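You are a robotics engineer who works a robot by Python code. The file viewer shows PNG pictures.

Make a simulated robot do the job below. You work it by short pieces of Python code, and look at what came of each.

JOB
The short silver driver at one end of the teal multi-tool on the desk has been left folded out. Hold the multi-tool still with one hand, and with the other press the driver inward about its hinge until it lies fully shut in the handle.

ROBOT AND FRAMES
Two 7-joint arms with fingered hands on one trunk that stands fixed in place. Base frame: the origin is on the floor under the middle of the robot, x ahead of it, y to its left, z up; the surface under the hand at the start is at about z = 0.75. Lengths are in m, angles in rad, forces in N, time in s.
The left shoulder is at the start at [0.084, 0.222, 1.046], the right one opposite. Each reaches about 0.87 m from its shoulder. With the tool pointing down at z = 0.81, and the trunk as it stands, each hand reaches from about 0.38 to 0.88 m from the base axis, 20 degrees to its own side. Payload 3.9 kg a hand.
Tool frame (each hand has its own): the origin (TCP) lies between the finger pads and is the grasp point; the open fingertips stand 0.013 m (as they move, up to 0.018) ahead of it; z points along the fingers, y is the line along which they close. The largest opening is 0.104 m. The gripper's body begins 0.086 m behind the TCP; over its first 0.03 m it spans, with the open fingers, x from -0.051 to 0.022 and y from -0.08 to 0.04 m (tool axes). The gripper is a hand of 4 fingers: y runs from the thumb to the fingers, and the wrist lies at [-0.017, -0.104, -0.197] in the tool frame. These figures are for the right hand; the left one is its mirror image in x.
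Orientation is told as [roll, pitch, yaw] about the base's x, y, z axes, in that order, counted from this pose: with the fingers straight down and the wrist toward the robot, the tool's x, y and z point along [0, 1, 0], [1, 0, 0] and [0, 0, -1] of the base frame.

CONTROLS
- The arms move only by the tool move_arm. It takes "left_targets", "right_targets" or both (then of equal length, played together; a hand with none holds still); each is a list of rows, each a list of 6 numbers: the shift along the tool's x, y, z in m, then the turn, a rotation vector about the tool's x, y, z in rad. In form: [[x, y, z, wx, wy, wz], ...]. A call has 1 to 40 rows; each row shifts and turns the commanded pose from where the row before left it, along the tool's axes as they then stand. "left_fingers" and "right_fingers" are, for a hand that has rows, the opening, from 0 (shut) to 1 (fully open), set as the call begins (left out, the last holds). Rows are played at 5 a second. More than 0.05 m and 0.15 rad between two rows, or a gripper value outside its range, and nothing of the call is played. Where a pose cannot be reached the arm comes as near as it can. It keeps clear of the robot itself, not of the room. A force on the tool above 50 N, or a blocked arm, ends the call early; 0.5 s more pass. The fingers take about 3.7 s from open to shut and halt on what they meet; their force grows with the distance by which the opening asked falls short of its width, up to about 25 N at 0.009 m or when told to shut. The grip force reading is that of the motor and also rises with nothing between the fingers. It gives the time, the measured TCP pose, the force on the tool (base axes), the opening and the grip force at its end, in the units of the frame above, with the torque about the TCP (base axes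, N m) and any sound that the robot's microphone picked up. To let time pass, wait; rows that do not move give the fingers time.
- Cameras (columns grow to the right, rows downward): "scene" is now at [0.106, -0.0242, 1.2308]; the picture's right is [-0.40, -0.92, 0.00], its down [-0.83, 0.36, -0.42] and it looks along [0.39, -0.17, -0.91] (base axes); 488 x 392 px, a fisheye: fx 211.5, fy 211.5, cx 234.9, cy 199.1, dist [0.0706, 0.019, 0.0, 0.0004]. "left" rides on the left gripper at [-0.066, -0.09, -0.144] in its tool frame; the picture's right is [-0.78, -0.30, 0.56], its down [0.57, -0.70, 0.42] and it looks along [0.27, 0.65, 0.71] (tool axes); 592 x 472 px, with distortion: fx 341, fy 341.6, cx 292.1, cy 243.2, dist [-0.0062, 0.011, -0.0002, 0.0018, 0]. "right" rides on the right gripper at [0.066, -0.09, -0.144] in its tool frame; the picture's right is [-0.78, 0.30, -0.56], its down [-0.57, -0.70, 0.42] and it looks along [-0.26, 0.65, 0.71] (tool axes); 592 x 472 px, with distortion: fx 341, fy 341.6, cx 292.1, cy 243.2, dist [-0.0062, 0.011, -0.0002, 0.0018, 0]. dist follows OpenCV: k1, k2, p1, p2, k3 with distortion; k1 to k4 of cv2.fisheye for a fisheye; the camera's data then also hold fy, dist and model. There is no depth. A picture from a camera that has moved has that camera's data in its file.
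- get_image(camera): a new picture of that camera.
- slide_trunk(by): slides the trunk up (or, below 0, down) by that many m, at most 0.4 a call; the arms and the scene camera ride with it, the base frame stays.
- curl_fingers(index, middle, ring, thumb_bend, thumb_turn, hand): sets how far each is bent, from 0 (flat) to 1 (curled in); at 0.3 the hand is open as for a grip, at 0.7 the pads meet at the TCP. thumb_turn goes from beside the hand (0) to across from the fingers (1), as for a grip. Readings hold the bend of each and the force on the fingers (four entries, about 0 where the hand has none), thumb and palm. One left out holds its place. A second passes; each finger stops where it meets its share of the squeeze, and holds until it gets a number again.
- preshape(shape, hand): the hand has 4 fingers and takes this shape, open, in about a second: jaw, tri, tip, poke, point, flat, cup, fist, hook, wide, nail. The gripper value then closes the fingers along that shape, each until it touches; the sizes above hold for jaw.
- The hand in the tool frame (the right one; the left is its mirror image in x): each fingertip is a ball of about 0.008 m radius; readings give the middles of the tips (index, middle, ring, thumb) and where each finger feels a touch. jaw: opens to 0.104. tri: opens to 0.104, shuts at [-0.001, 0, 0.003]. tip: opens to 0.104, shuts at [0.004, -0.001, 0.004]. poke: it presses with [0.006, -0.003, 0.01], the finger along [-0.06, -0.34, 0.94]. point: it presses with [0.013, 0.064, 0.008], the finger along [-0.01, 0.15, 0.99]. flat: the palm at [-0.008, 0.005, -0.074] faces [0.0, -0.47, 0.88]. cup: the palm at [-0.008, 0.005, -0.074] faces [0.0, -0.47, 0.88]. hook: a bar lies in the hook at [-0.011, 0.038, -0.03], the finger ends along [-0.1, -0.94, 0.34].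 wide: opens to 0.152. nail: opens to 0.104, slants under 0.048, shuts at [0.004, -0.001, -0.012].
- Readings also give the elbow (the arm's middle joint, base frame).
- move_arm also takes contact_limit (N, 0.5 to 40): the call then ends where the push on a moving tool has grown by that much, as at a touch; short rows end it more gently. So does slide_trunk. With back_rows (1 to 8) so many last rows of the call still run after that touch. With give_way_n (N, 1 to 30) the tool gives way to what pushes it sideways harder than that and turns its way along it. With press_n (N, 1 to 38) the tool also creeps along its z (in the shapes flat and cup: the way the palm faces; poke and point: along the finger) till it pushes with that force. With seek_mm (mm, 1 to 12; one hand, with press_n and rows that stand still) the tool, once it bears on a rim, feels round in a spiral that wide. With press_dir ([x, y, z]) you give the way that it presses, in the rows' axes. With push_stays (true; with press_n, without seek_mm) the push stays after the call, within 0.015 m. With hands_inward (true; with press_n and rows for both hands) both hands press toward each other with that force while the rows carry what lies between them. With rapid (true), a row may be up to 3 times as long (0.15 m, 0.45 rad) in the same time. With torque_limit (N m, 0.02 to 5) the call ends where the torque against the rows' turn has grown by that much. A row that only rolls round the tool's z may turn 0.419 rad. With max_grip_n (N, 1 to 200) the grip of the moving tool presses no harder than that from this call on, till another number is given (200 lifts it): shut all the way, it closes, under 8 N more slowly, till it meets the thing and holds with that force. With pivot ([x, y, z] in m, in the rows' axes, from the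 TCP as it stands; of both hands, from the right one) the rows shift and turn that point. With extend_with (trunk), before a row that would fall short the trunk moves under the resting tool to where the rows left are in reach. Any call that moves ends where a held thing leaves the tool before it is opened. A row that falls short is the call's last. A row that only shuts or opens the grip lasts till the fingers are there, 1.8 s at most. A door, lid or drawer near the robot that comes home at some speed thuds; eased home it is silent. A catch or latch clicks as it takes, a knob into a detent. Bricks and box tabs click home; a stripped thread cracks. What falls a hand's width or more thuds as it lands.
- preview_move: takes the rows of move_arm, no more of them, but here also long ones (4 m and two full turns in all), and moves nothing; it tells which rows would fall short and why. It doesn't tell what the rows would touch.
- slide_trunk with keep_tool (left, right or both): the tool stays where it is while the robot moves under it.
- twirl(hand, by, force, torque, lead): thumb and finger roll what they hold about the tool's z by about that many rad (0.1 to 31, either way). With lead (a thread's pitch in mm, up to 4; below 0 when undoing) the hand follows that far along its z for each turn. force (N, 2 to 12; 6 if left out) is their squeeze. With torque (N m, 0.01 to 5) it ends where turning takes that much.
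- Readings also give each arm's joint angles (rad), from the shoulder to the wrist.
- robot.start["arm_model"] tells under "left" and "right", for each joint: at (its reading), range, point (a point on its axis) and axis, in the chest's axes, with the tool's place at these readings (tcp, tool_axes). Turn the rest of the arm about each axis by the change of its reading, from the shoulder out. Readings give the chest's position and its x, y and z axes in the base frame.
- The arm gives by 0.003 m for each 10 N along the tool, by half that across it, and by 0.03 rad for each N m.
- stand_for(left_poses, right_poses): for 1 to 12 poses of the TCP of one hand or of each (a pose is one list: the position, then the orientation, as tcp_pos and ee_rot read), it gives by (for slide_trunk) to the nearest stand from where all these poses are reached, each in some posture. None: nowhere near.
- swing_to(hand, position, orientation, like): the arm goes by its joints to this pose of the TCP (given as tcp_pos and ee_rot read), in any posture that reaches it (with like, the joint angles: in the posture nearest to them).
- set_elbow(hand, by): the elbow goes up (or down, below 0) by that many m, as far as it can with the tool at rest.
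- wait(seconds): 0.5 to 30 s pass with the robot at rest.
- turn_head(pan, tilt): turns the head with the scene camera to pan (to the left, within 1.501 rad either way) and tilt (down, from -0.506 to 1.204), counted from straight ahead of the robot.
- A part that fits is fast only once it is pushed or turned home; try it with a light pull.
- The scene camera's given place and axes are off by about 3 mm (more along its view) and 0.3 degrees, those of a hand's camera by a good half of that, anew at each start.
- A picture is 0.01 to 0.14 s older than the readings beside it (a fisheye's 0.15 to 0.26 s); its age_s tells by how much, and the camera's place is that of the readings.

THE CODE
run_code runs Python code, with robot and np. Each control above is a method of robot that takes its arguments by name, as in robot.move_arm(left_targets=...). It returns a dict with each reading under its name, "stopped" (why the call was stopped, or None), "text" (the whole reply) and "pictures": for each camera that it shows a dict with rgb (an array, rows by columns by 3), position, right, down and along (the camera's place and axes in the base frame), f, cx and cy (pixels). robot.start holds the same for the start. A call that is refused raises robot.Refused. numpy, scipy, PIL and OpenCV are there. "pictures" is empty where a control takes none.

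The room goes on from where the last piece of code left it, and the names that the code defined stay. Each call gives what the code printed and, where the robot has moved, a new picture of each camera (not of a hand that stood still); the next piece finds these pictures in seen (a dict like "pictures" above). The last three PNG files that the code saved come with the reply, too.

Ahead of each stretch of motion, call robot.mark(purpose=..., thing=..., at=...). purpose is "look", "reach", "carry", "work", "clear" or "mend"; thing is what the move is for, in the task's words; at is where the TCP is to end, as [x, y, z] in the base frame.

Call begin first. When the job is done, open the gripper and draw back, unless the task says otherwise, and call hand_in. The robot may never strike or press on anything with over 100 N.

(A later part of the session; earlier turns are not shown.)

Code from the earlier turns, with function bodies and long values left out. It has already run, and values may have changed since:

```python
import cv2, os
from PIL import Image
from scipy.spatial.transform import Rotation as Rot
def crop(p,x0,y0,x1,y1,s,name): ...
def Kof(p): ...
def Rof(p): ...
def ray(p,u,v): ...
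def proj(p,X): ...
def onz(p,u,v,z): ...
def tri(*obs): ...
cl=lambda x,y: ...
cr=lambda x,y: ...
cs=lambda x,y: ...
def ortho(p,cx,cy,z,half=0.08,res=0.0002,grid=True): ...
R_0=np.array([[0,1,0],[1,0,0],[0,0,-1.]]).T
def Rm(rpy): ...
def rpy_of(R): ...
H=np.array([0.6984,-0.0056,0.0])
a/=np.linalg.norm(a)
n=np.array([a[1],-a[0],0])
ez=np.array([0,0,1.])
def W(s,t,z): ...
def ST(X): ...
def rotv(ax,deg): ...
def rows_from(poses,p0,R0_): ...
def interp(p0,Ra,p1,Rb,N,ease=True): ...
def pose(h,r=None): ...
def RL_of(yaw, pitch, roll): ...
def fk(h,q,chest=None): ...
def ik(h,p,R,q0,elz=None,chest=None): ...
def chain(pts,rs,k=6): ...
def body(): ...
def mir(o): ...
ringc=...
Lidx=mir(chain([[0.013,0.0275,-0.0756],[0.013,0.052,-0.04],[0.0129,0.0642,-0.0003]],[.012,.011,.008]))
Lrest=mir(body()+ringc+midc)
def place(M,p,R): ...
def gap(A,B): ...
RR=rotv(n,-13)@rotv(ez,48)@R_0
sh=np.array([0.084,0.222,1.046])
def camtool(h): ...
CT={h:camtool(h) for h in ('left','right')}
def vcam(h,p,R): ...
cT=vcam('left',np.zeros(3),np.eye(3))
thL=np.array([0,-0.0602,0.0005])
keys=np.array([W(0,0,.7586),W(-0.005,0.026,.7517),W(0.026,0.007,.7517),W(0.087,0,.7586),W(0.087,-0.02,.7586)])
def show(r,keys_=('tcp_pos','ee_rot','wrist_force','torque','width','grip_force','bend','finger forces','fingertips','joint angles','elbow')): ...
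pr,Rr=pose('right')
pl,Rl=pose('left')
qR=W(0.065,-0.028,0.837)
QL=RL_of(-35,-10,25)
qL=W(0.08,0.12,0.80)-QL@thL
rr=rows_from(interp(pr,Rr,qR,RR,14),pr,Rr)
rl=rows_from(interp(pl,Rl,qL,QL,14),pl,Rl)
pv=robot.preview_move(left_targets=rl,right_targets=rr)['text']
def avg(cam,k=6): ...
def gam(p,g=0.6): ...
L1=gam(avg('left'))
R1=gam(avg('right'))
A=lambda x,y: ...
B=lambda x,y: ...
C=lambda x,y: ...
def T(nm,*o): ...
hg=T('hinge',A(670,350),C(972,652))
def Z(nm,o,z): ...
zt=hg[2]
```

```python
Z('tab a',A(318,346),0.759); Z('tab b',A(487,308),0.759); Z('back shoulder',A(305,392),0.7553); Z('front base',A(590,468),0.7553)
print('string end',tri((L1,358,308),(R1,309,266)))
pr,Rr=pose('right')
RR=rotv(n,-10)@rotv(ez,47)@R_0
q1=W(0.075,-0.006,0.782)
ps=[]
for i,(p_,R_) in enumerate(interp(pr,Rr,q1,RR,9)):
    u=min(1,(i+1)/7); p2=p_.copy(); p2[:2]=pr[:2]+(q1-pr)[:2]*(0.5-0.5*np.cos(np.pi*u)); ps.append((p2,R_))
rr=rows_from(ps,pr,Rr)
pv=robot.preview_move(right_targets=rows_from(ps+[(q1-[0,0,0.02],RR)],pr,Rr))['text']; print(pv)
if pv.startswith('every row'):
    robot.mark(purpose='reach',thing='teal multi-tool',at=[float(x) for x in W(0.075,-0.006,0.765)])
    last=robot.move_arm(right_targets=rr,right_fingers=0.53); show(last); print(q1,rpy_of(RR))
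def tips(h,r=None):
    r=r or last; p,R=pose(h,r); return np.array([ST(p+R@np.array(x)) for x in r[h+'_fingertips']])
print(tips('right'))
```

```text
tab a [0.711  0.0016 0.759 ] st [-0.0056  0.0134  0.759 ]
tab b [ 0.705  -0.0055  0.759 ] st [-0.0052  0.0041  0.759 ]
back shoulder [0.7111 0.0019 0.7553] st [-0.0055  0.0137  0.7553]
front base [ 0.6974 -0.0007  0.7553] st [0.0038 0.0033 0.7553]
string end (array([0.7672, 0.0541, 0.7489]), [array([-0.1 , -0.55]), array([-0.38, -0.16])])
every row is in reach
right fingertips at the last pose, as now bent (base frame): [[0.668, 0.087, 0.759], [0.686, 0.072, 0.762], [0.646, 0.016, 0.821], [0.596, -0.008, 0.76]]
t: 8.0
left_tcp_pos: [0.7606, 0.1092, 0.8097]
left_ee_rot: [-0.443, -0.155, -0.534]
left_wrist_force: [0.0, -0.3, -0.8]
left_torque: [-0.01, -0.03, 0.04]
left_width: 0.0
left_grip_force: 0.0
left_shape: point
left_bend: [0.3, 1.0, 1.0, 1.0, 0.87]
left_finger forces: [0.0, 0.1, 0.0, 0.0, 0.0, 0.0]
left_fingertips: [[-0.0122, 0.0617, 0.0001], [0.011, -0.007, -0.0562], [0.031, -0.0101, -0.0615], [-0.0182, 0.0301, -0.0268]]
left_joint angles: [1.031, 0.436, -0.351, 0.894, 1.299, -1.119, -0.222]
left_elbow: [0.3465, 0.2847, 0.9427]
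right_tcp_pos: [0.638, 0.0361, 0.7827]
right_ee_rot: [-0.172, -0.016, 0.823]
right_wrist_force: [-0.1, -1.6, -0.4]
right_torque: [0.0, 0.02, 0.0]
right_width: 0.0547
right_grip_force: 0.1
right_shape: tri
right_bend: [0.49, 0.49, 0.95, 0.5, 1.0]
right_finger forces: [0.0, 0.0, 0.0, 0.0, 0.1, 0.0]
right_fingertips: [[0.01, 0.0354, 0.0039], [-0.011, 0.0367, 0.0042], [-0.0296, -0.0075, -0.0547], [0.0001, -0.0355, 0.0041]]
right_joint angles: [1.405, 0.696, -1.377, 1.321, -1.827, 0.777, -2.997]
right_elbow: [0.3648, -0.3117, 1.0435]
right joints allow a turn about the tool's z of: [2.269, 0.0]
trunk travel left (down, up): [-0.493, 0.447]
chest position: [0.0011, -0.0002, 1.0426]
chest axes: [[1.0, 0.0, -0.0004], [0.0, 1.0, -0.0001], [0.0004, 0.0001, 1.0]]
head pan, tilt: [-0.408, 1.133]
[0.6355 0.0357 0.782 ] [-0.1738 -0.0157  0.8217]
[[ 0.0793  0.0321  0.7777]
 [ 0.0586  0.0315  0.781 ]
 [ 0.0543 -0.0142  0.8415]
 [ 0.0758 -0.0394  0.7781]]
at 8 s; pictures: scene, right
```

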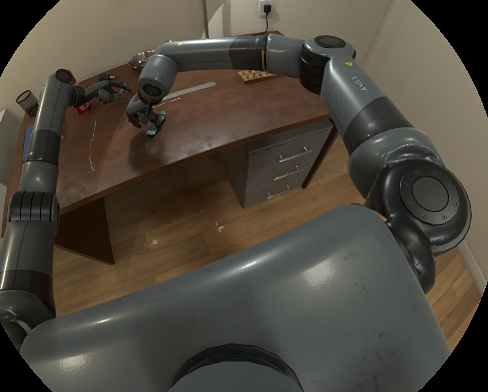

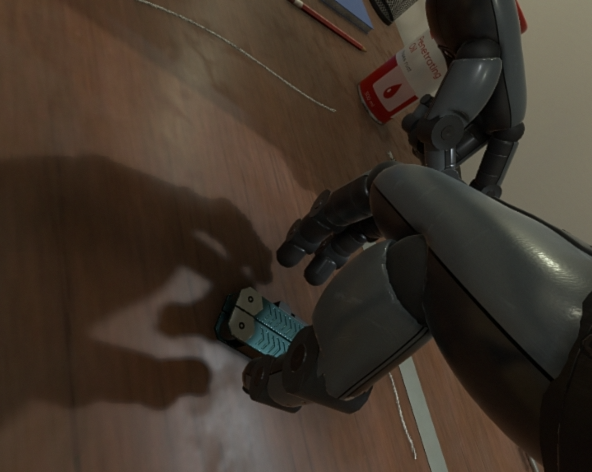

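```python
L2=gam(avg('left')); R2=gam(avg('right'))
def over(p,x0,y0,x1,y1,s,name,balls=(),pts=()):
    im=np.array(Image.fromarray(p['rgb'][y0:y1,x0:x1]).resize(((x1-x0)*s,(y1-y0)*s),Image.BICUBIC))
    for X in balls:
        uv=proj(p,X)[0]; d=(X-p['position'])@p['along']; cv2.circle(im,(int((uv[0]-x0+.5)*s),int((uv[1]-y0+.5)*s)),int(p['f']*0.008/d*s),(0,255,0),1)
    for X in pts:
        uv=proj(p,X)[0]; cv2.circle(im,(int((uv[0]-x0+.5)*s),int((uv[1]-y0+.5)*s)),3,(255,0,0),-1)
    Image.fromarray(im).save(name)
ref=[hg,W(0.0876,-0.0001,0.7617),W(0.0874,-0.0163,0.7617),W(-0.0045,0.0245,0.7549),W(0.0664,0.0119,0.7601)]
tb=[W(*x) for x in tips('right')]
over(L2,412,250,592,472,5,'a.png',tb,ref); over(R2,200,230,350,410,6,'b.png',tb,ref)
```

```text
at 8 s; pictures: a.png, b.png
```

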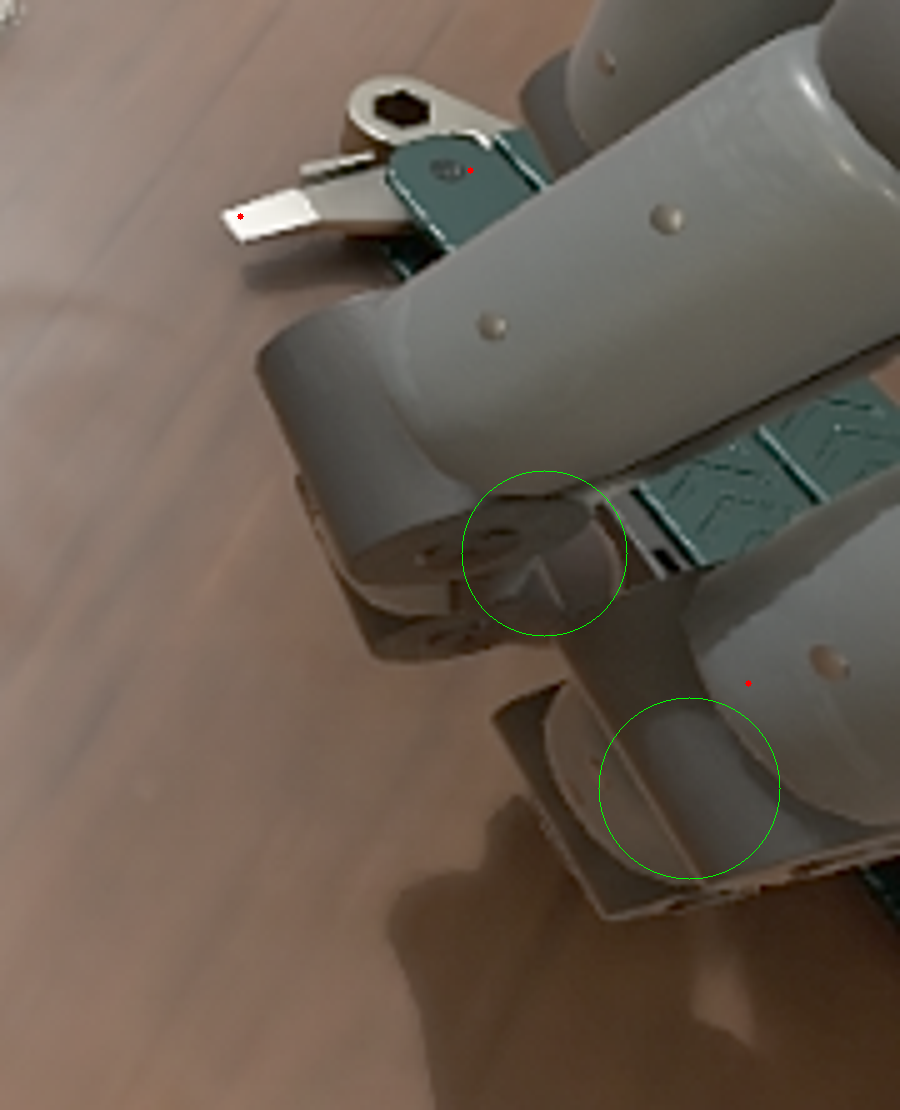

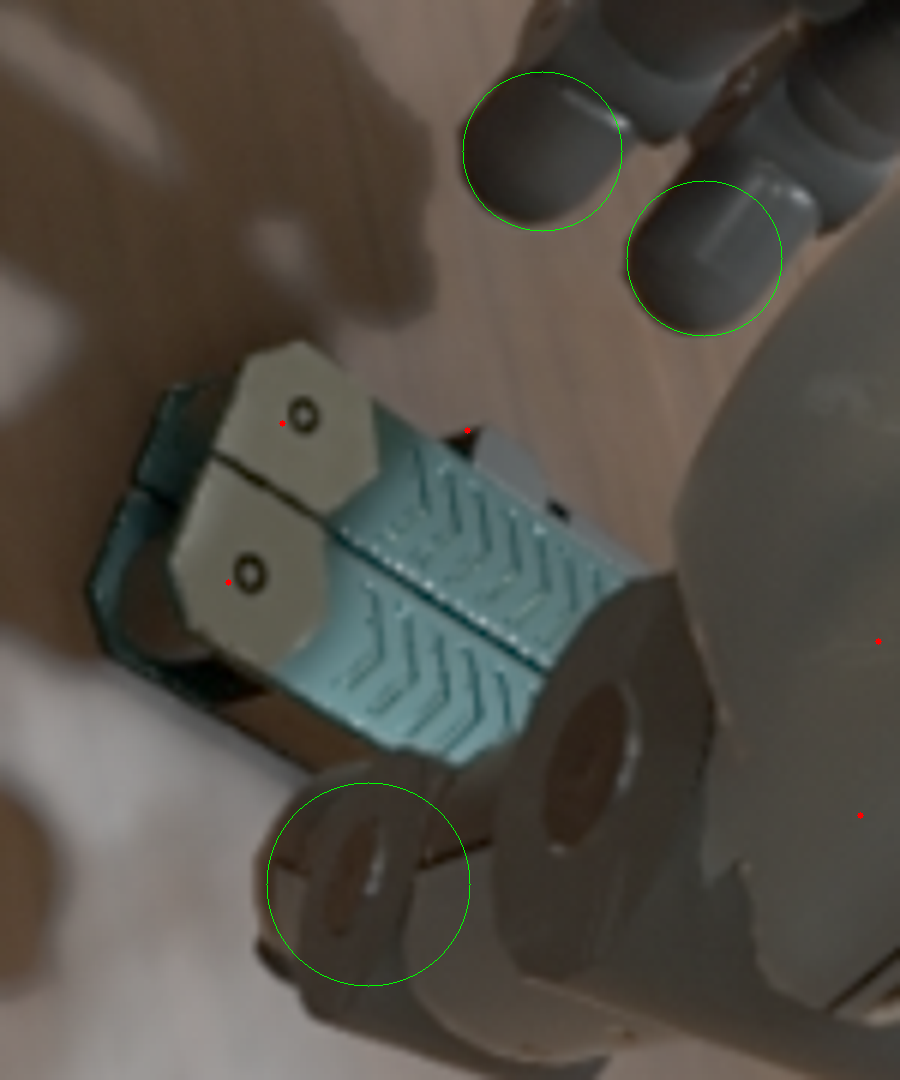

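```python
print(L1['position'],L2['position'],L1['along'],L2['along'],L1['right'],L2['right'])
def shift(p,q,x0,y0,x1,y1):
    g=lambda p:cv2.cvtColor(p['rgb'][y0:y1,x0:x1],cv2.COLOR_RGB2GRAY).astype(np.float32)
    return cv2.phaseCorrelate(g(p),g(q),cv2.createHanningWindow((x1-x0,y1-y0),cv2.CV_32F))
print('driver',shift(L1,L2,450,265,498,305),'blocks',shift(L1,L2,500,20,580,100),'ruler',shift(L1,L2,455,110,510,160),'string',shift(L1,L2,340,280,390,325))
D=lambda x,y:(R2,200+(x+.5)/6-.5,230+(y+.5)/6-.5)
for z in (0.759,0.7617,0.764):
    Z('pivL',D(303,415),z); Z('pivR',D(250,574),z); Z('knob',D(482,428),z)
T('pivL',D(303,415),C(316,171),cl(523,810))
for h,c in (('left',L2),('right',R2)):
    p,R=pose(h); print(h,R.T@(c['position']-p),CT[h][0],Rot.from_matrix(CT[h][1].T@R.T@Rof(c)).as_rotvec())
```

```text
[0.6648 0.1675 0.9512] [0.6667 0.1673 0.9503] [ 0.6188 -0.445  -0.6474] [ 0.618  -0.4443 -0.6486] [-0.7084 -0.6722 -0.2151] [-0.7088 -0.672  -0.2151]
driver ((-1.0099047461614141, -0.057321149927133774), 0.9340533932050069) blocks ((0.0950581556111132, -0.5556436262915625), 0.9193189334869385) ruler ((-0.300649947961805, -0.607050003646453), 1.1534385757446288) string ((-0.8129108922358554, 0.32810126394091554), 0.9967473964691163)
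pivL [0.6339 0.0488 0.759 ] st [0.0843 0.0034 0.759 ]
pivR [0.6239 0.0355 0.759 ] st [ 0.084  -0.0132  0.759 ]
knob [0.6565 0.0445 0.759 ] st [0.0639 0.0139 0.759 ]
pivL [0.6317 0.0485 0.7617] st [0.0858 0.0018 0.7617]
pivR [0.6219 0.0354 0.7617] st [ 0.0856 -0.0145  0.7617]
knob [0.6538 0.0443 0.7617] st [0.0658 0.0121 0.7617]
pivL [0.6298 0.0482 0.764 ] st [0.0871 0.0004 0.764 ]
pivR [0.6202 0.0353 0.764 ] st [ 0.0869 -0.0157  0.764 ]
knob [0.6516 0.044  0.764 ] st [0.0674 0.0105 0.764 ]
pivL [0.6292 0.0484 0.7625] st [0.0878 0.0002 0.7625] [[-2.59, 0.42], [0.66, -0.75], [-0.06, -0.96]]
left [-0.0648 -0.0874 -0.1419] [-0.0666 -0.0895 -0.1434] [0.0005 0.0006 0.0031]
right [ 0.0668 -0.0904 -0.144 ] [ 0.0649 -0.0903 -0.1434] [-0.001   0.0008  0.0017]
at 8 s; pictures: none, as the robot has not moved
```

```python
def wrow(h,d,R=None):
    R=pose(h)[1] if R is None else R
    return [float(x) for x in R.T@np.array(d,float)]+[0.,0.,0.]
rr=[wrow('right',0.001*a-0.0005*n-0.005*ez)]*2+[wrow('right',-0.004*ez)]+[wrow('right',-0.002*ez)]+[wrow('right',-0.001*ez)]*9+[wrow('right',0.0015*ez)]
robot.mark(purpose='reach',thing='teal multi-tool',at=[float(x) for x in W(0.075,-0.005,0.763)])
last=robot.move_arm(right_targets=rr,contact_limit=2.5,back_rows=1); show(last); print(last['stopped']); print(tips('right'))
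```

```text
t: 10.8
left_tcp_pos: [0.762, 0.108, 0.8106]
left_ee_rot: [-0.443, -0.155, -0.534]
left_wrist_force: [-0.2, 0.1, -0.6]
left_torque: [-0.03, -0.01, 0.03]
left_width: 0.0
left_grip_force: 0.1
left_shape: point
left_bend: [0.3, 1.0, 1.0, 1.0, 0.87]
left_finger forces: [0.1, 0.0, 0.0, 0.0, 0.0, 0.0]
left_fingertips: [[-0.0122, 0.0617, 0.0001], [0.011, -0.007, -0.0562], [0.031, -0.0101, -0.0615], [-0.0182, 0.0301, -0.0268]]
left_joint angles: [1.031, 0.436, -0.351, 0.894, 1.299, -1.119, -0.222]
left_elbow: [0.3465, 0.2847, 0.9427]
right_tcp_pos: [0.6331, 0.0369, 0.765]
right_ee_rot: [-0.174, -0.018, 0.823]
right_wrist_force: [0.2, 0.4, 0.3]
right_torque: [-0.03, 0.0, -0.01]
right_width: 0.0548
right_grip_force: 0.0
right_shape: tri
right_bend: [0.49, 0.49, 0.95, 0.5, 1.0]
right_finger forces: [0.1, 0.1, 0.0, 0.0, 0.0, 0.1]
right_fingertips: [[0.0106, 0.036, 0.0032], [-0.011, 0.0367, 0.0042], [-0.0296, -0.0075, -0.0547], [0.0001, -0.0355, 0.0041]]
right_joint angles: [1.384, 0.686, -1.393, 1.319, -1.855, 0.752, -2.979]
right_elbow: [0.366, -0.3118, 1.0379]
right joints allow a turn about the tool's z of: [2.269, 0.0]
a touch in row 9; it went on from row 14
trunk travel left (down, up): [-0.494, 0.446]
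chest position: [0.0009, -0.0003, 1.0426]
chest axes: [[1.0, 0.0, -0.0002], [0.0, 1.0, 0.0], [0.0002, 0.0, 1.0]]
head pan, tilt: [-0.408, 1.133]
None
[[ 0.0843  0.0303  0.7607]
 [ 0.0629  0.0291  0.7634]
 [ 0.0588 -0.0167  0.8239]
 [ 0.0801 -0.0418  0.7603]]
at 11 s; pictures: scene, right
```

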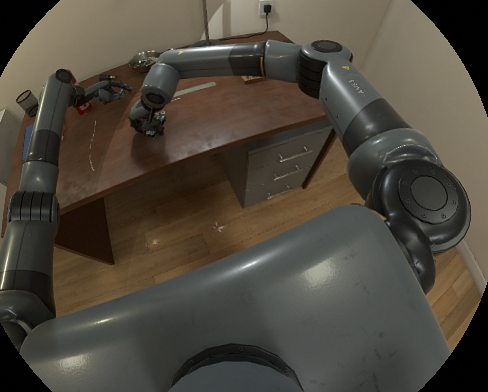

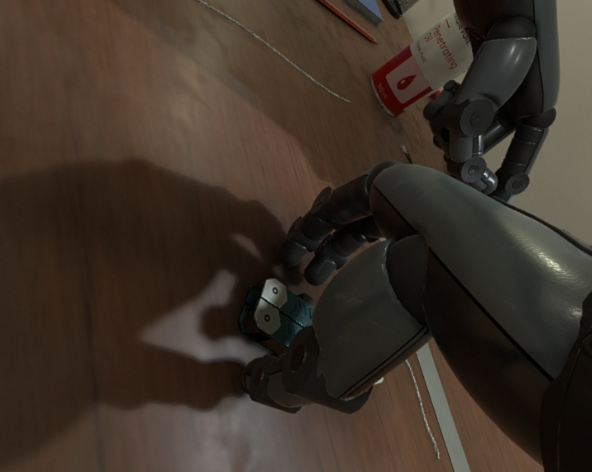

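```python
L3=gam(avg('left',3)); R3=gam(avg('right',3))
robot.mark(purpose='reach',thing='teal multi-tool',at=[float(x) for x in pose('right')[0]])
last=robot.move_arm(right_targets=[[0.]*6]*2,right_fingers=0.0,max_grip_n=20); show(last); print(tips('right'))
L4=gam(avg('left',3)); R4=gam(avg('right',3))
tb=[W(*x) for x in tips('right')]
over(L4,412,250,592,472,5,'a.png',[],ref); over(R3,220,230,350,410,6,'b.png',[],ref); over(R4,220,230,350,410,6,'c.png',tb,ref)
print('driver',shift(L3,L4,450,265,485,305))
```

```text
t: 13.5
left_tcp_pos: [0.7622, 0.108, 0.8104]
left_ee_rot: [-0.443, -0.155, -0.534]
left_wrist_force: [-0.2, 0.5, 0.4]
left_mean force: [-0.05, 0.01, 0.28]
left_torque: [0.01, 0.0, 0.02]
left_width: 0.0
left_grip_force: 0.0
left_shape: point
left_bend: [0.3, 1.0, 1.0, 1.0, 0.87]
left_finger forces: [0.0, 0.0, 0.1, 0.0, 0.0, 0.0]
left_fingertips: [[-0.0122, 0.0617, 0.0001], [0.011, -0.007, -0.0562], [0.031, -0.0101, -0.0615], [-0.0182, 0.0301, -0.0268]]
left_joint angles: [1.031, 0.436, -0.351, 0.894, 1.299, -1.119, -0.222]
left_elbow: [0.3465, 0.2847, 0.9427]
right_tcp_pos: [0.6332, 0.0371, 0.7646]
right_ee_rot: [-0.174, -0.018, 0.823]
right_wrist_force: [-0.4, 0.8, -0.9]
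right_mean force: [-0.01, 0.05, -0.1]
right_torque: [-0.01, -0.02, 0.03]
right_width: 0.0246
right_grip_force: 20.1
right_shape: tri
right_bend: [0.65, 0.59, 1.0, 0.6, 1.0]
right_finger forces: [10.3, 9.1, 0.1, 0.0, 18.7, 0.1]
right_fingertips: [[0.0074, 0.0144, 0.0034], [-0.0115, 0.0227, 0.0029], [-0.0295, -0.0065, -0.0614], [-0.0001, -0.0235, 0.0033]]
right_touch: [[0.0058, 0.0115, 0.0013], [-0.0118, 0.0182, 0.0031], -, [-0.0003, -0.0185, 0.0024]]
right_joint angles: [1.384, 0.686, -1.393, 1.319, -1.855, 0.752, -2.979]
right_elbow: [0.366, -0.3118, 1.0379]
right joints allow a turn about the tool's z of: [2.269, 0.0]
trunk travel left (down, up): [-0.494, 0.446]
chest position: [0.0011, -0.0002, 1.0426]
chest axes: [[1.0, 0.0, -0.0004], [0.0, 1.0, -0.0001], [0.0004, 0.0001, 1.0]]
head pan, tilt: [-0.408, 1.133]
[[ 0.0831  0.0088  0.7602]
 [ 0.0639  0.0153  0.7641]
 [ 0.06   -0.0155  0.8301]
 [ 0.0791 -0.0297  0.7609]]
driver ((1.5605529664757505, -1.5759831789395733), 0.8477679332097371)
at 14 s; pictures: scene, right, a.png, b.png, c.png
```

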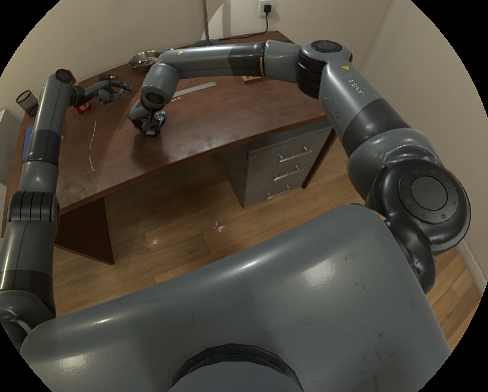

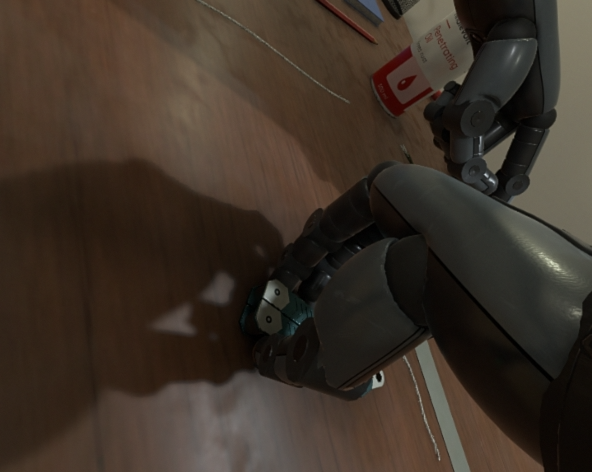

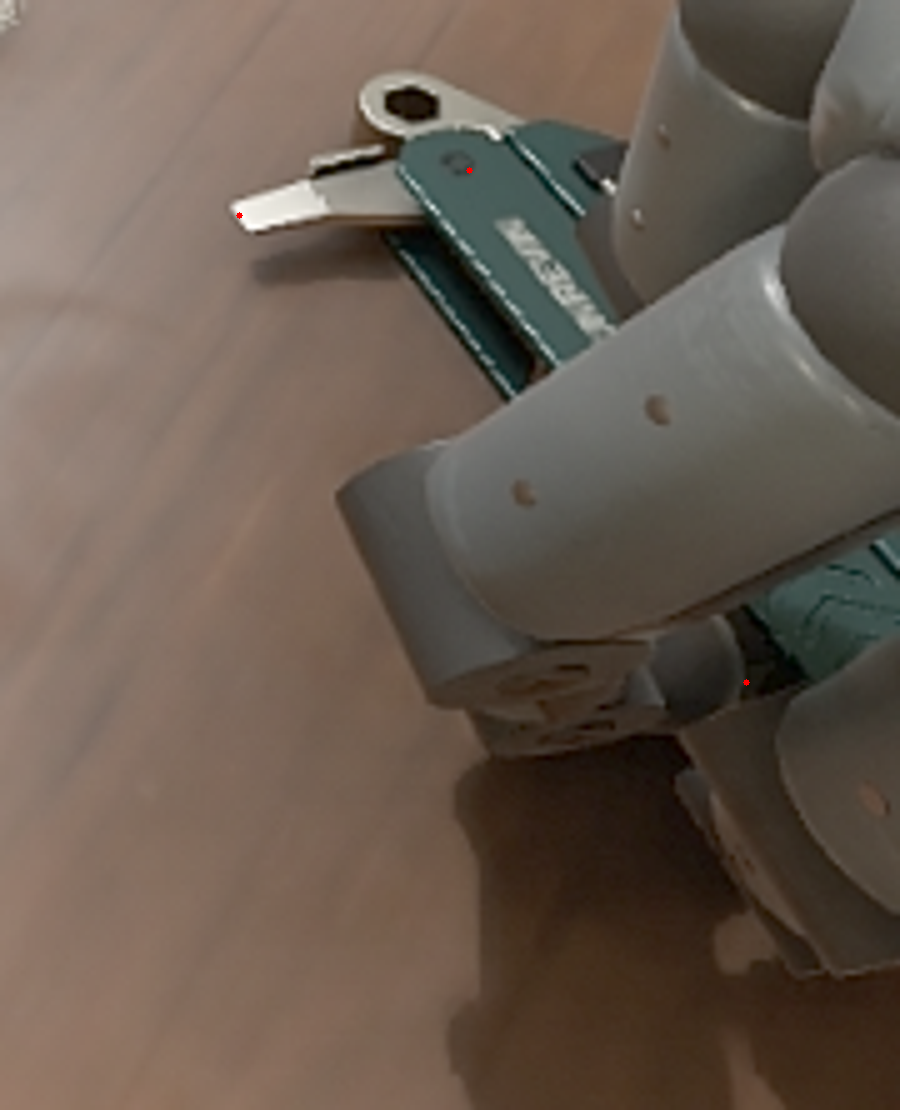

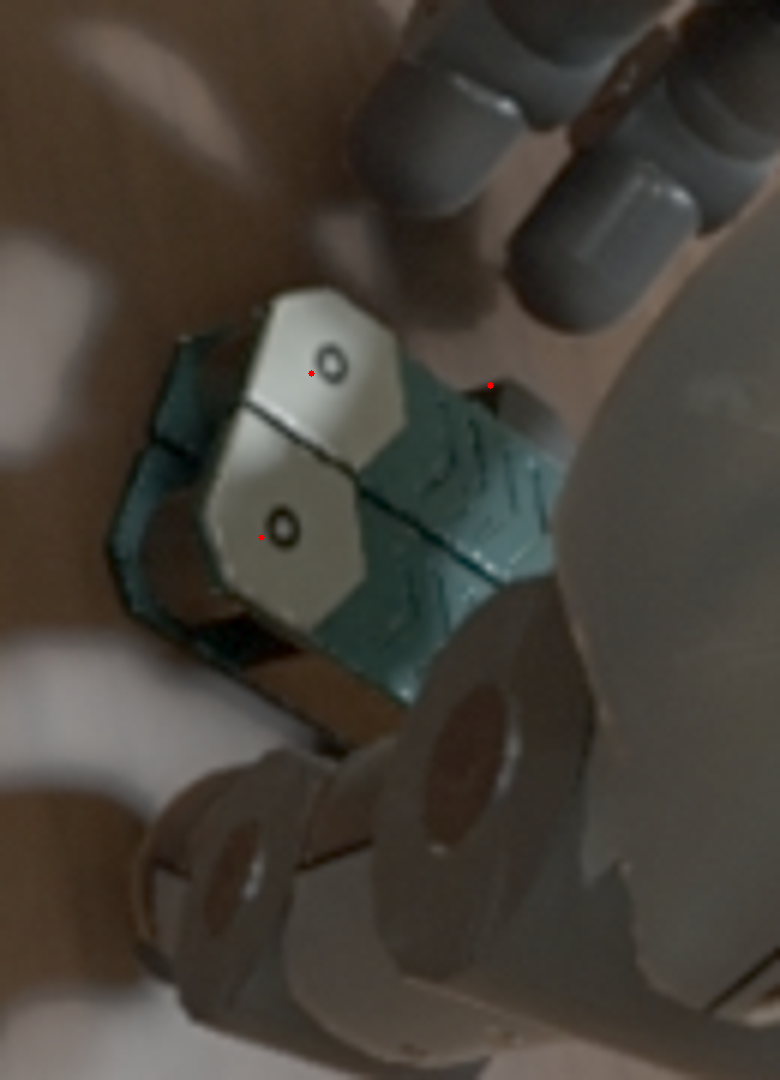

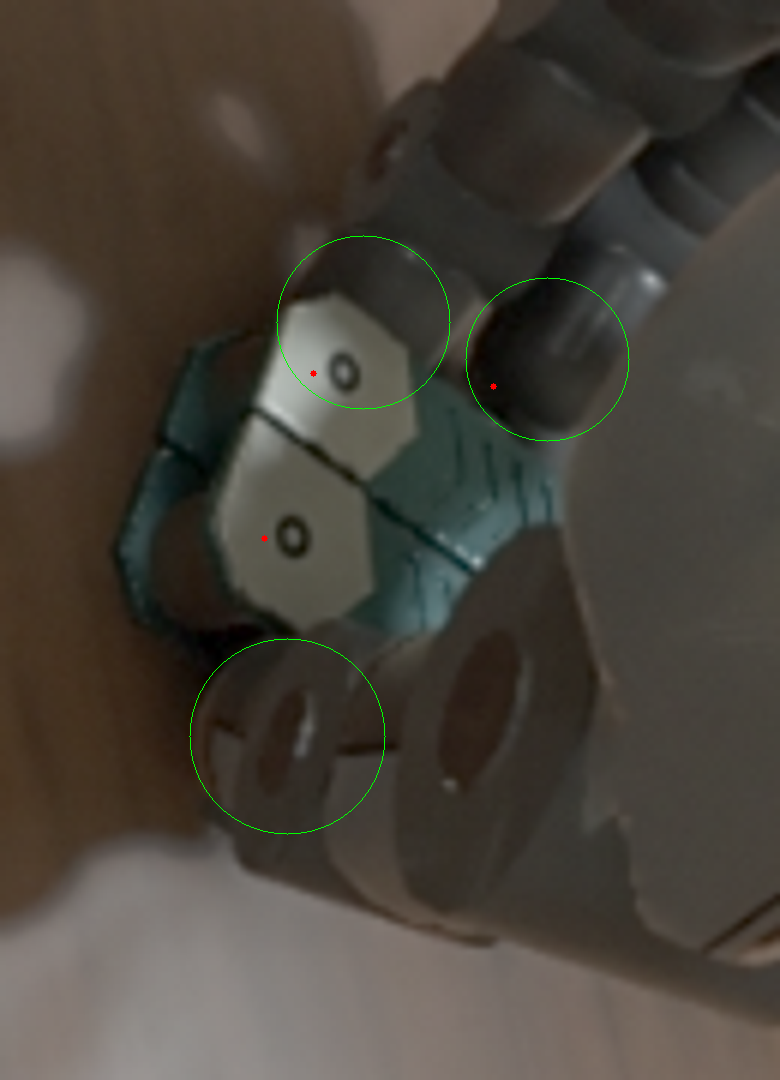

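```python
E=lambda x,y:(L4,412+(x+.5)/5-.5,250+(y+.5)/5-.5)
for z in (0.7617,0.763,0.764):
    Z('hinge',E(457,162),z); Z('tipback',E(231,208),z-0.0068); Z('edge a',E(398,170),z); Z('edge b',E(555,365),z)
robot.mark(purpose='reach',thing='short silver driver',at=[0.76,-0.03,0.78])
last=robot.curl_fingers(thumb_bend=0.38,thumb_turn=1.0,hand='left'); show(last)
print(tips('left'))
```

```text
hinge [ 0.6977 -0.0055  0.7617] st [ 0.0007 -0.0004  0.7617]
tipback [0.7184 0.0104 0.7549] st [-0.006   0.0248  0.7549]
edge a [ 0.7028 -0.0006  0.7617] st [-0.0004  0.0066  0.7617]
edge b [0.6787 0.0185 0.7617] st [0.0304 0.007  0.7617]
hinge [ 0.6974 -0.0043  0.763 ] st [0.0016 0.0004 0.763 ]
tipback [0.718  0.0114 0.7562] st [-0.0051  0.0255  0.7562]
edge a [0.7025 0.0005 0.763 ] st [0.0005 0.0074 0.763 ]
edge b [0.6786 0.0196 0.763 ] st [0.0311 0.0077 0.763 ]
hinge [ 0.6973 -0.0034  0.764 ] st [0.0022 0.0011 0.764 ]
tipback [0.7177 0.0122 0.7572] st [-0.0044  0.0259  0.7572]
edge a [0.7023 0.0014 0.764 ] st [0.0012 0.008  0.764 ]
edge b [0.6785 0.0203 0.764 ] st [0.0316 0.0083 0.764 ]
t: 14.8
left_tcp_pos: [0.7621, 0.108, 0.8104]
left_ee_rot: [-0.443, -0.155, -0.534]
left_wrist_force: [-0.6, -0.1, -0.3]
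left_mean force: [-0.19, -0.19, -0.11]
left_torque: [0.01, -0.02, 0.0]
left_width: 0.0903
left_grip_force: 0.1
left_shape: fingers
left_bend: [0.3, 1.0, 1.0, 0.38, 0.98]
left_finger forces: [0.0, 0.0, 0.1, 0.0, 0.0, 0.1]
left_fingertips: [[-0.0122, 0.0617, 0.0001], [0.011, -0.007, -0.0562], [0.031, -0.0101, -0.0615], [-0.0005, -0.042, 0.0047]]
left_joint angles: [1.031, 0.436, -0.351, 0.894, 1.299, -1.119, -0.222]
left_elbow: [0.3465, 0.2847, 0.9427]
right_tcp_pos: [0.6333, 0.0371, 0.7647]
right_ee_rot: [-0.174, -0.018, 0.823]
right_wrist_force: [0.3, 0.7, 0.5]
right_mean force: [0.09, 0.14, -0.08]
right_torque: [-0.04, -0.08, 0.05]
right_width: 0.0241
right_grip_force: 19.5
right_shape: tri
right_bend: [0.65, 0.59, 1.0, 0.6, 1.0]
right_finger forces: [10.6, 9.5, 0.0, 0.0, 19.6, 0.0]
right_fingertips: [[0.0079, 0.0147, 0.0049], [-0.0115, 0.0227, 0.0029], [-0.0299, -0.0044, -0.0653], [-0.0001, -0.0235, 0.0033]]
right_touch: [[0.0064, 0.0115, 0.0025], [-0.0116, 0.0174, 0.0032], -, [0.0002, -0.0177, 0.0027]]
right_joint angles: [1.384, 0.686, -1.393, 1.319, -1.855, 0.752, -2.979]
right_elbow: [0.366, -0.3118, 1.0379]
trunk travel left (down, up): [-0.494, 0.446]
chest position: [0.0011, -0.0002, 1.0426]
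chest axes: [[1.0, 0.0, -0.0004], [0.0, 1.0, -0.0001], [0.0004, 0.0001, 1.0]]
head pan, tilt: [-0.408, 1.133]
[[-0.0417  0.1254  0.825 ]
 [ 0.0375  0.1608  0.8548]
 [ 0.0426  0.1807  0.8506]
 [ 0.0596  0.1212  0.7999]]
at 15 s; pictures: scene, left
```

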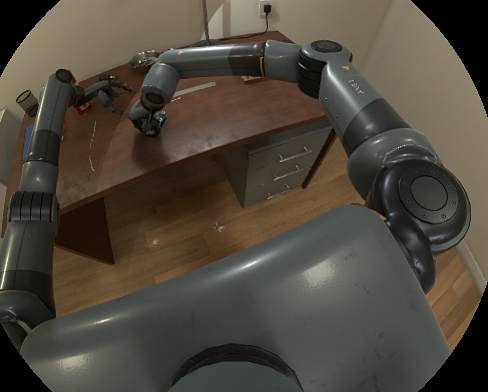

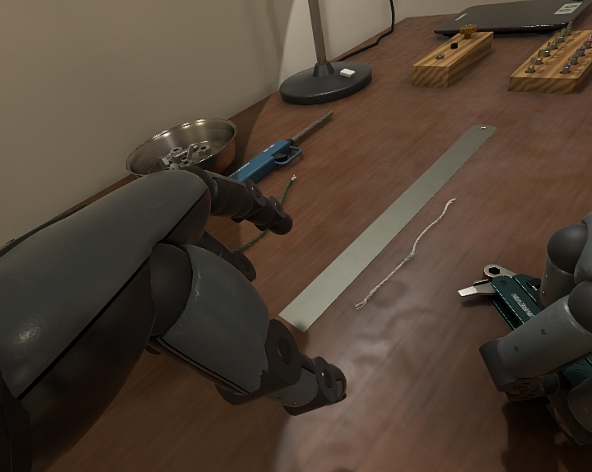

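```python
L5=gam(avg('left',4)); R5=gam(avg('right',4))
thL=np.array(last['left_fingertips'][3])
over(L5,200,290,370,430,6,'a.png',[W(*tips('left')[3])]); over(R5,370,20,550,220,5,'b.png',[W(*x) for x in tips('left')])
for nm,(u,v),x in [('ip disc',(328,377),-0.010),('mcp disc',(286,347),-0.013)]:
    o,d=ray(cT,u,v); print(nm,o+d*(x-o[0])/d[0])
ThM=np.array(chain([[-0.008,-0.03,-0.095],[0,-0.040,-0.046],[0,-0.045,-0.015],list(thL)],[.018,.016,.013,.008]))
OtM=np.vstack([Lrest,Lidx])
RMod=np.array(body()+ringc+chain([[0.013,0.0275,-0.0756],[0.011,0.036,-0.033],[0.008,0.015,0.004]],[.013,.012,.008])+chain([[-0.011,0.031,-0.0737],[-0.011,0.042,-0.032],[-0.0115,0.023,0.003]],[.013,.012,.008])+chain([[0.008,-0.03,-0.095],[0.004,-0.036,-0.05],[0.002,-0.034,-0.018],[0,-0.023,0.003]],[.018,.014,.012,.009]))
RW=place(RMod,*pose('right'))
hs,ht=0.0016,0.0002
res=[]
for yaw in range(-60,-15,5):
    for pit in range(-30,5,3):
        for rol in range(10,45,3):
            Q=RL_of(yaw,pit,rol); q=W(hs+0.016,ht+0.012,0.76)-Q@thL; q0=W(hs-0.023,ht+0.019,0.76)-Q@thL
            rch=np.linalg.norm(q0+Q@[0.017,-0.104,-0.197]-sh)
            if rch>0.632: continue
            X=place(OtM,q,Q); dk=(X[:,2]-X[:,3]).min()-0.749
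            g1=gap(place(ThM,q,Q),RW); g2=gap(X,RW)
            res.append((min(g1,g2,dk),yaw,pit,rol,g1,g2,dk,rch))
res.sort(reverse=True); print(np.array(res[:14]))
```

```text
ip disc [-0.01   -0.0418 -0.0126]
mcp disc [-0.013  -0.0372 -0.0445]
[[  0.011  -20.      -6.      37.       0.011    0.0204   0.0151   0.6307]
 [  0.0107 -20.      -6.      34.       0.0107   0.0159   0.0179   0.6275]
 [  0.0105 -25.      -9.      34.       0.0105   0.017    0.02     0.6302]
 [  0.0084 -30.     -15.      37.       0.0084   0.017    0.0209   0.6293]
 [  0.0084 -20.      -9.      37.       0.0084   0.0175   0.0171   0.6214]
 [  0.0084 -25.     -12.      37.       0.0084   0.0182   0.019    0.6249]
 [  0.0083 -35.     -18.      34.       0.0083   0.0135   0.0247   0.6297]
 [  0.0083 -25.     -12.      40.       0.0083   0.0203   0.0161   0.6288]
 [  0.0081 -20.      -9.      40.       0.0081   0.0201   0.0142   0.6246]
 [  0.008  -20.      -9.      43.       0.008    0.0231   0.0113   0.628 ]
 [  0.0079 -30.     -15.      34.       0.0079   0.0145   0.0238   0.625 ]
 [  0.0079 -20.      -6.      31.       0.0079   0.0086   0.0206   0.6246]
 [  0.0078 -20.      -9.      34.       0.0078   0.0114   0.02     0.6183]
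 [  0.0077 -25.     -12.      34.       0.0077   0.0142   0.022    0.6212]]
at 15 s; pictures: a.png, b.png
```

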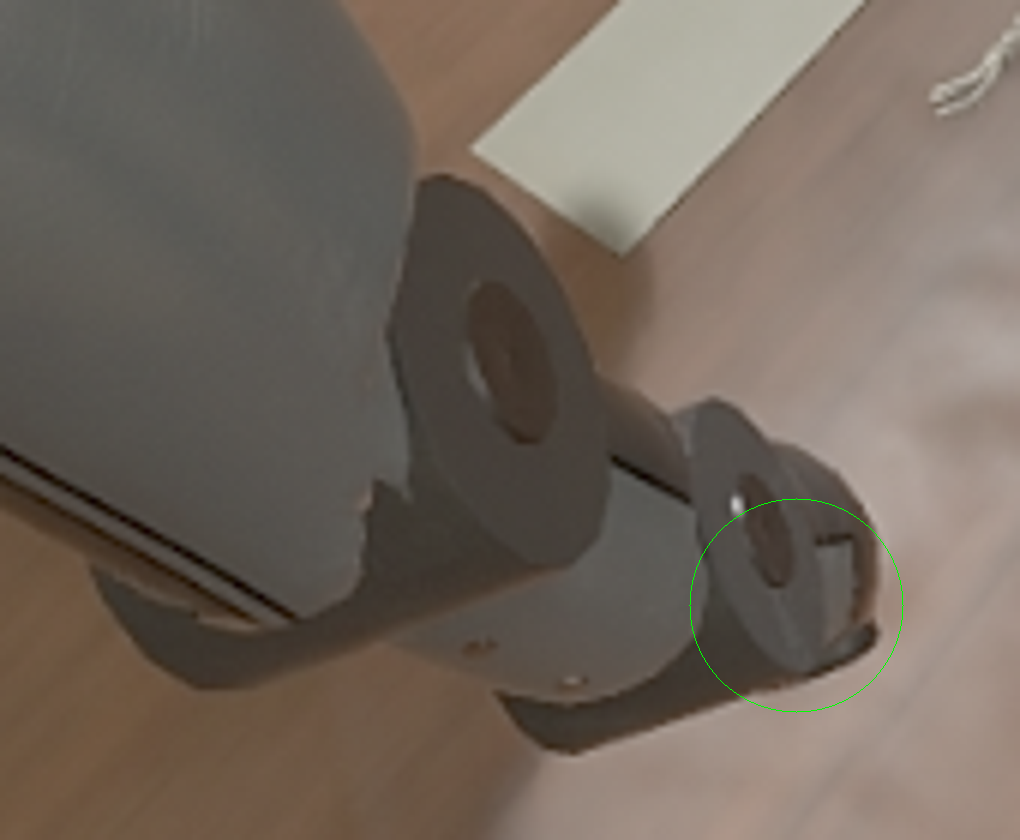

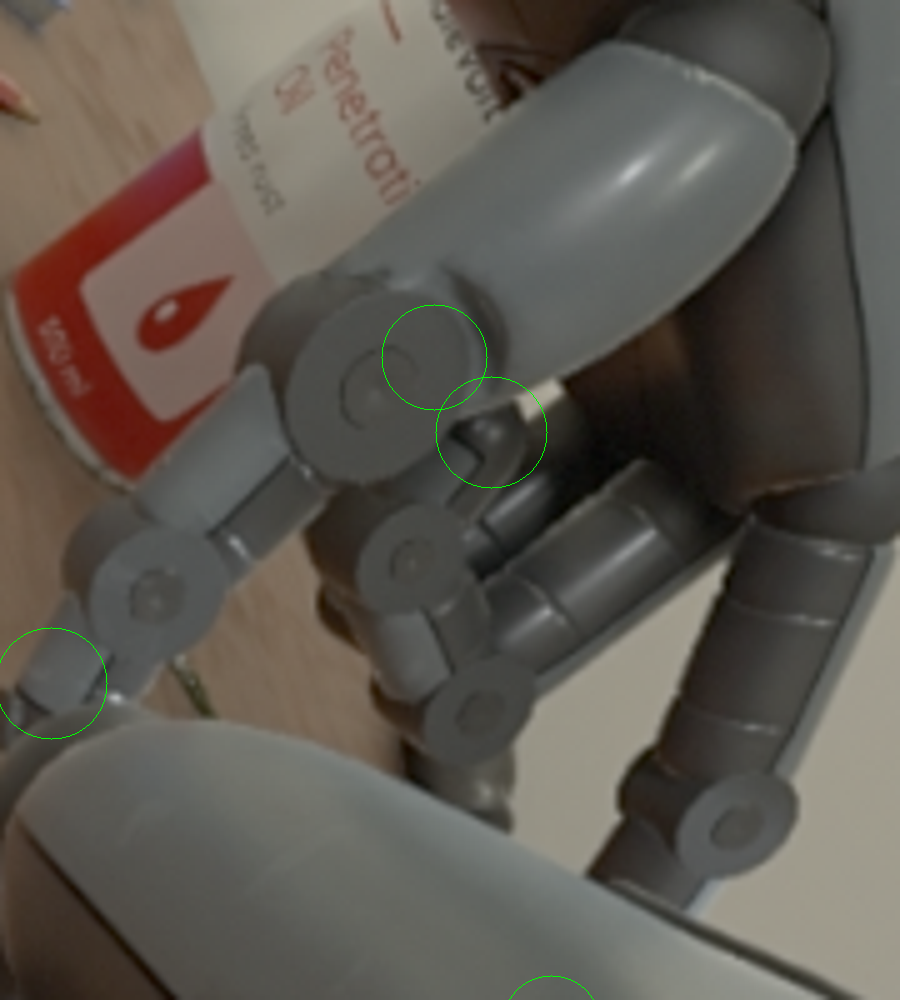

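```python
thV=np.array([0,-0.040,0.0047])   # middle of the thumb's tip as seen
Qs=RL_of(-28,-13,31); Qe=RL_of(-30,-6,31)
for Q,pt in ((Qs,W(hs-0.023,ht+0.019,0.76)),(Qe,W(hs+0.016,ht+0.012,0.76))):
    q=pt-Q@thV; X=place(OtM,q,Q)
    print('reach',np.linalg.norm(q+Q@[0.017,-0.104,-0.197]-sh),gap(place(ThM,q,Q),RW),gap(X,RW),(X[:,2]-X[:,3]).min()-0.749,'thumb dir',ST(H+Q[:,2]),proj(vcam('left',q,Q),keys[:3]).round().tolist())
pl,Rl=pose('left')
t0=ST(pl+Rl@thV); t1=np.array([hs-0.023,ht+0.020,0.777]); tc=np.array([-0.005,0.075,0.797])
ps=[]
for i,(p_,R_) in enumerate(interp(np.zeros(3),Rl,np.ones(3),Qs,10)):
    u=p_[0]; x=(1-u)**2*t0+2*u*(1-u)*tc+u*u*t1; ps.append((W(*x)-R_@thV,R_))
print([round(gap(place(np.vstack([ThM,OtM]),*x),RW),3) for x in ps]); print(proj(vcam('left',*ps[-1]),keys[:3]).round().tolist())
pv=robot.preview_move(left_targets=rows_from(ps+[(W(hs-0.023,ht+0.019,0.757)-Qs@thV,Qs),(W(hs+0.016,ht+0.010,0.759)-Qe@thV,Qe)],pl,Rl))['text']; print(pv)
if pv.startswith('every row'):
    robot.mark(purpose='reach',thing='short silver driver',at=[float(x) for x in ps[-1][0]])
    last=robot.move_arm(left_targets=rows_from(ps,pl,Rl)); show(last); print(ps[-1][0],rpy_of(Qs))
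def thumb(): p,R=pose('left'); return ST(p+R@thV)
print(thumb())
```

```text
reach 0.6197672139342918 0.034625431657652236 0.010888843795011448 0.025352588033017653 thumb dir [-0.3073 -0.4561 -0.8352] [[379.0, 439.0], [316.0, 436.0], [373.0, 526.0]]
reach 0.609170763441129 0.011136333790846968 0.017757873232330676 0.020653512123237627 thumb dir [-0.1733 -0.4932 -0.8525] [[345.0, 352.0], [294.0, 357.0], [342.0, 414.0]]
[np.float64(0.062), np.float64(0.057), np.float64(0.053), np.float64(0.048), np.float64(0.045), np.float64(0.045), np.float64(0.042), np.float64(0.038), np.float64(0.029), np.float64(0.022)]
[[380.0, 456.0], [321.0, 452.0], [375.0, 539.0]]
every row is in reach
left fingertips at the last pose, as now bent (base frame): [[0.776, -0.04, 0.778], [0.734, 0.037, 0.807], [0.74, 0.055, 0.801], [0.688, 0.013, 0.758]]
t: 17.2
left_tcp_pos: [0.7635, -0.0145, 0.7886]
left_ee_rot: [-0.556, -0.198, -0.373]
left_wrist_force: [-0.3, 0.1, -0.3]
left_torque: [-0.01, -0.02, -0.02]
left_width: 0.0984
left_grip_force: 0.0
left_shape: fingers
left_bend: [0.3, 1.0, 1.0, 0.37, 0.98]
left_finger forces: [0.0, 0.0, 0.0, 0.1, 0.1, 0.0]
left_fingertips: [[-0.0122, 0.0617, 0.0001], [0.011, -0.007, -0.0562], [0.031, -0.0101, -0.0615], [0.0, -0.0507, 0.0026]]
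left_joint angles: [0.981, 0.244, -0.422, 0.955, 1.094, -0.871, 0.094]
left_elbow: [0.3444, 0.2337, 0.9073]
right_tcp_pos: [0.6332, 0.037, 0.7647]
right_ee_rot: [-0.174, -0.018, 0.823]
right_wrist_force: [0.9, -1.0, -0.1]
right_torque: [-0.02, -0.02, 0.01]
right_width: 0.0239
right_grip_force: 20.0
right_shape: tri
right_bend: [0.65, 0.59, 1.0, 0.6, 1.0]
right_finger forces: [10.8, 9.2, 0.0, 0.0, 19.5, 0.1]
right_fingertips: [[0.0079, 0.0147, 0.0049], [-0.0115, 0.0227, 0.0029], [-0.0299, -0.0044, -0.0653], [-0.0001, -0.0235, 0.0033]]
right_touch: [[0.0062, 0.0114, 0.0017], [-0.0124, 0.018, 0.0039], -, [-0.0002, -0.0183, 0.0014]]
right_joint angles: [1.384, 0.684, -1.393, 1.319, -1.857, 0.752, -2.979]
right_elbow: [0.366, -0.3118, 1.0379]
left joints allow a turn about the tool's z of: [0.349, -0.873]
trunk travel left (down, up): [-0.494, 0.446]
chest position: [0.001, -0.0003, 1.0426]
chest axes: [[1.0, 0.0, -0.0003], [0.0, 1.0, 0.0], [0.0003, 0.0, 1.0]]
head pan, tilt: [-0.408, 1.133]
[ 0.7645 -0.0144  0.7886] [-0.5526 -0.194  -0.3703]
[-0.0207  0.0196  0.7768]
at 17 s; pictures: scene, left
```

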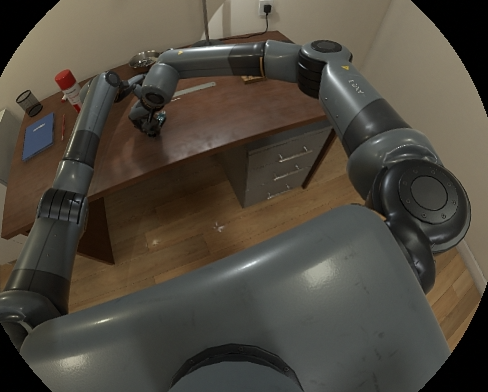

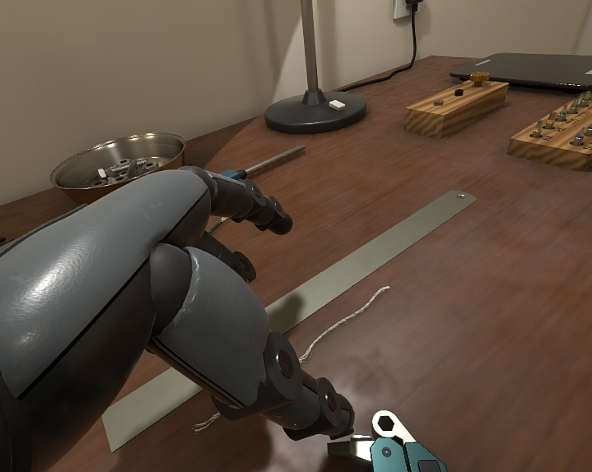

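```python
L6=gam(avg('left',5))
thV=np.array(last['left_fingertips'][3]); print(thumb())
def smooth(c,h):
    p,R=pose(h); c=dict(c); nom=np.array([-0.066 if h=='left' else 0.066,-0.09,-0.144]); c['position']=p+R@nom; return c
L6s=smooth(L6,'left'); print(L6s['position']-L6['position'])
ref2=[W(hs,ht,0.763),W(hs-0.0068,ht+0.0254,0.7562),W(hs-0.0079,ht+0.0143,0.7603)]
over(L6s,280,370,450,472,7,'a.png',[W(*thumb())],ref2)
```

```text
[-0.01    0.0176  0.7765]
[0.     0.0003 0.002 ]
at 17 s; pictures: a.png
```

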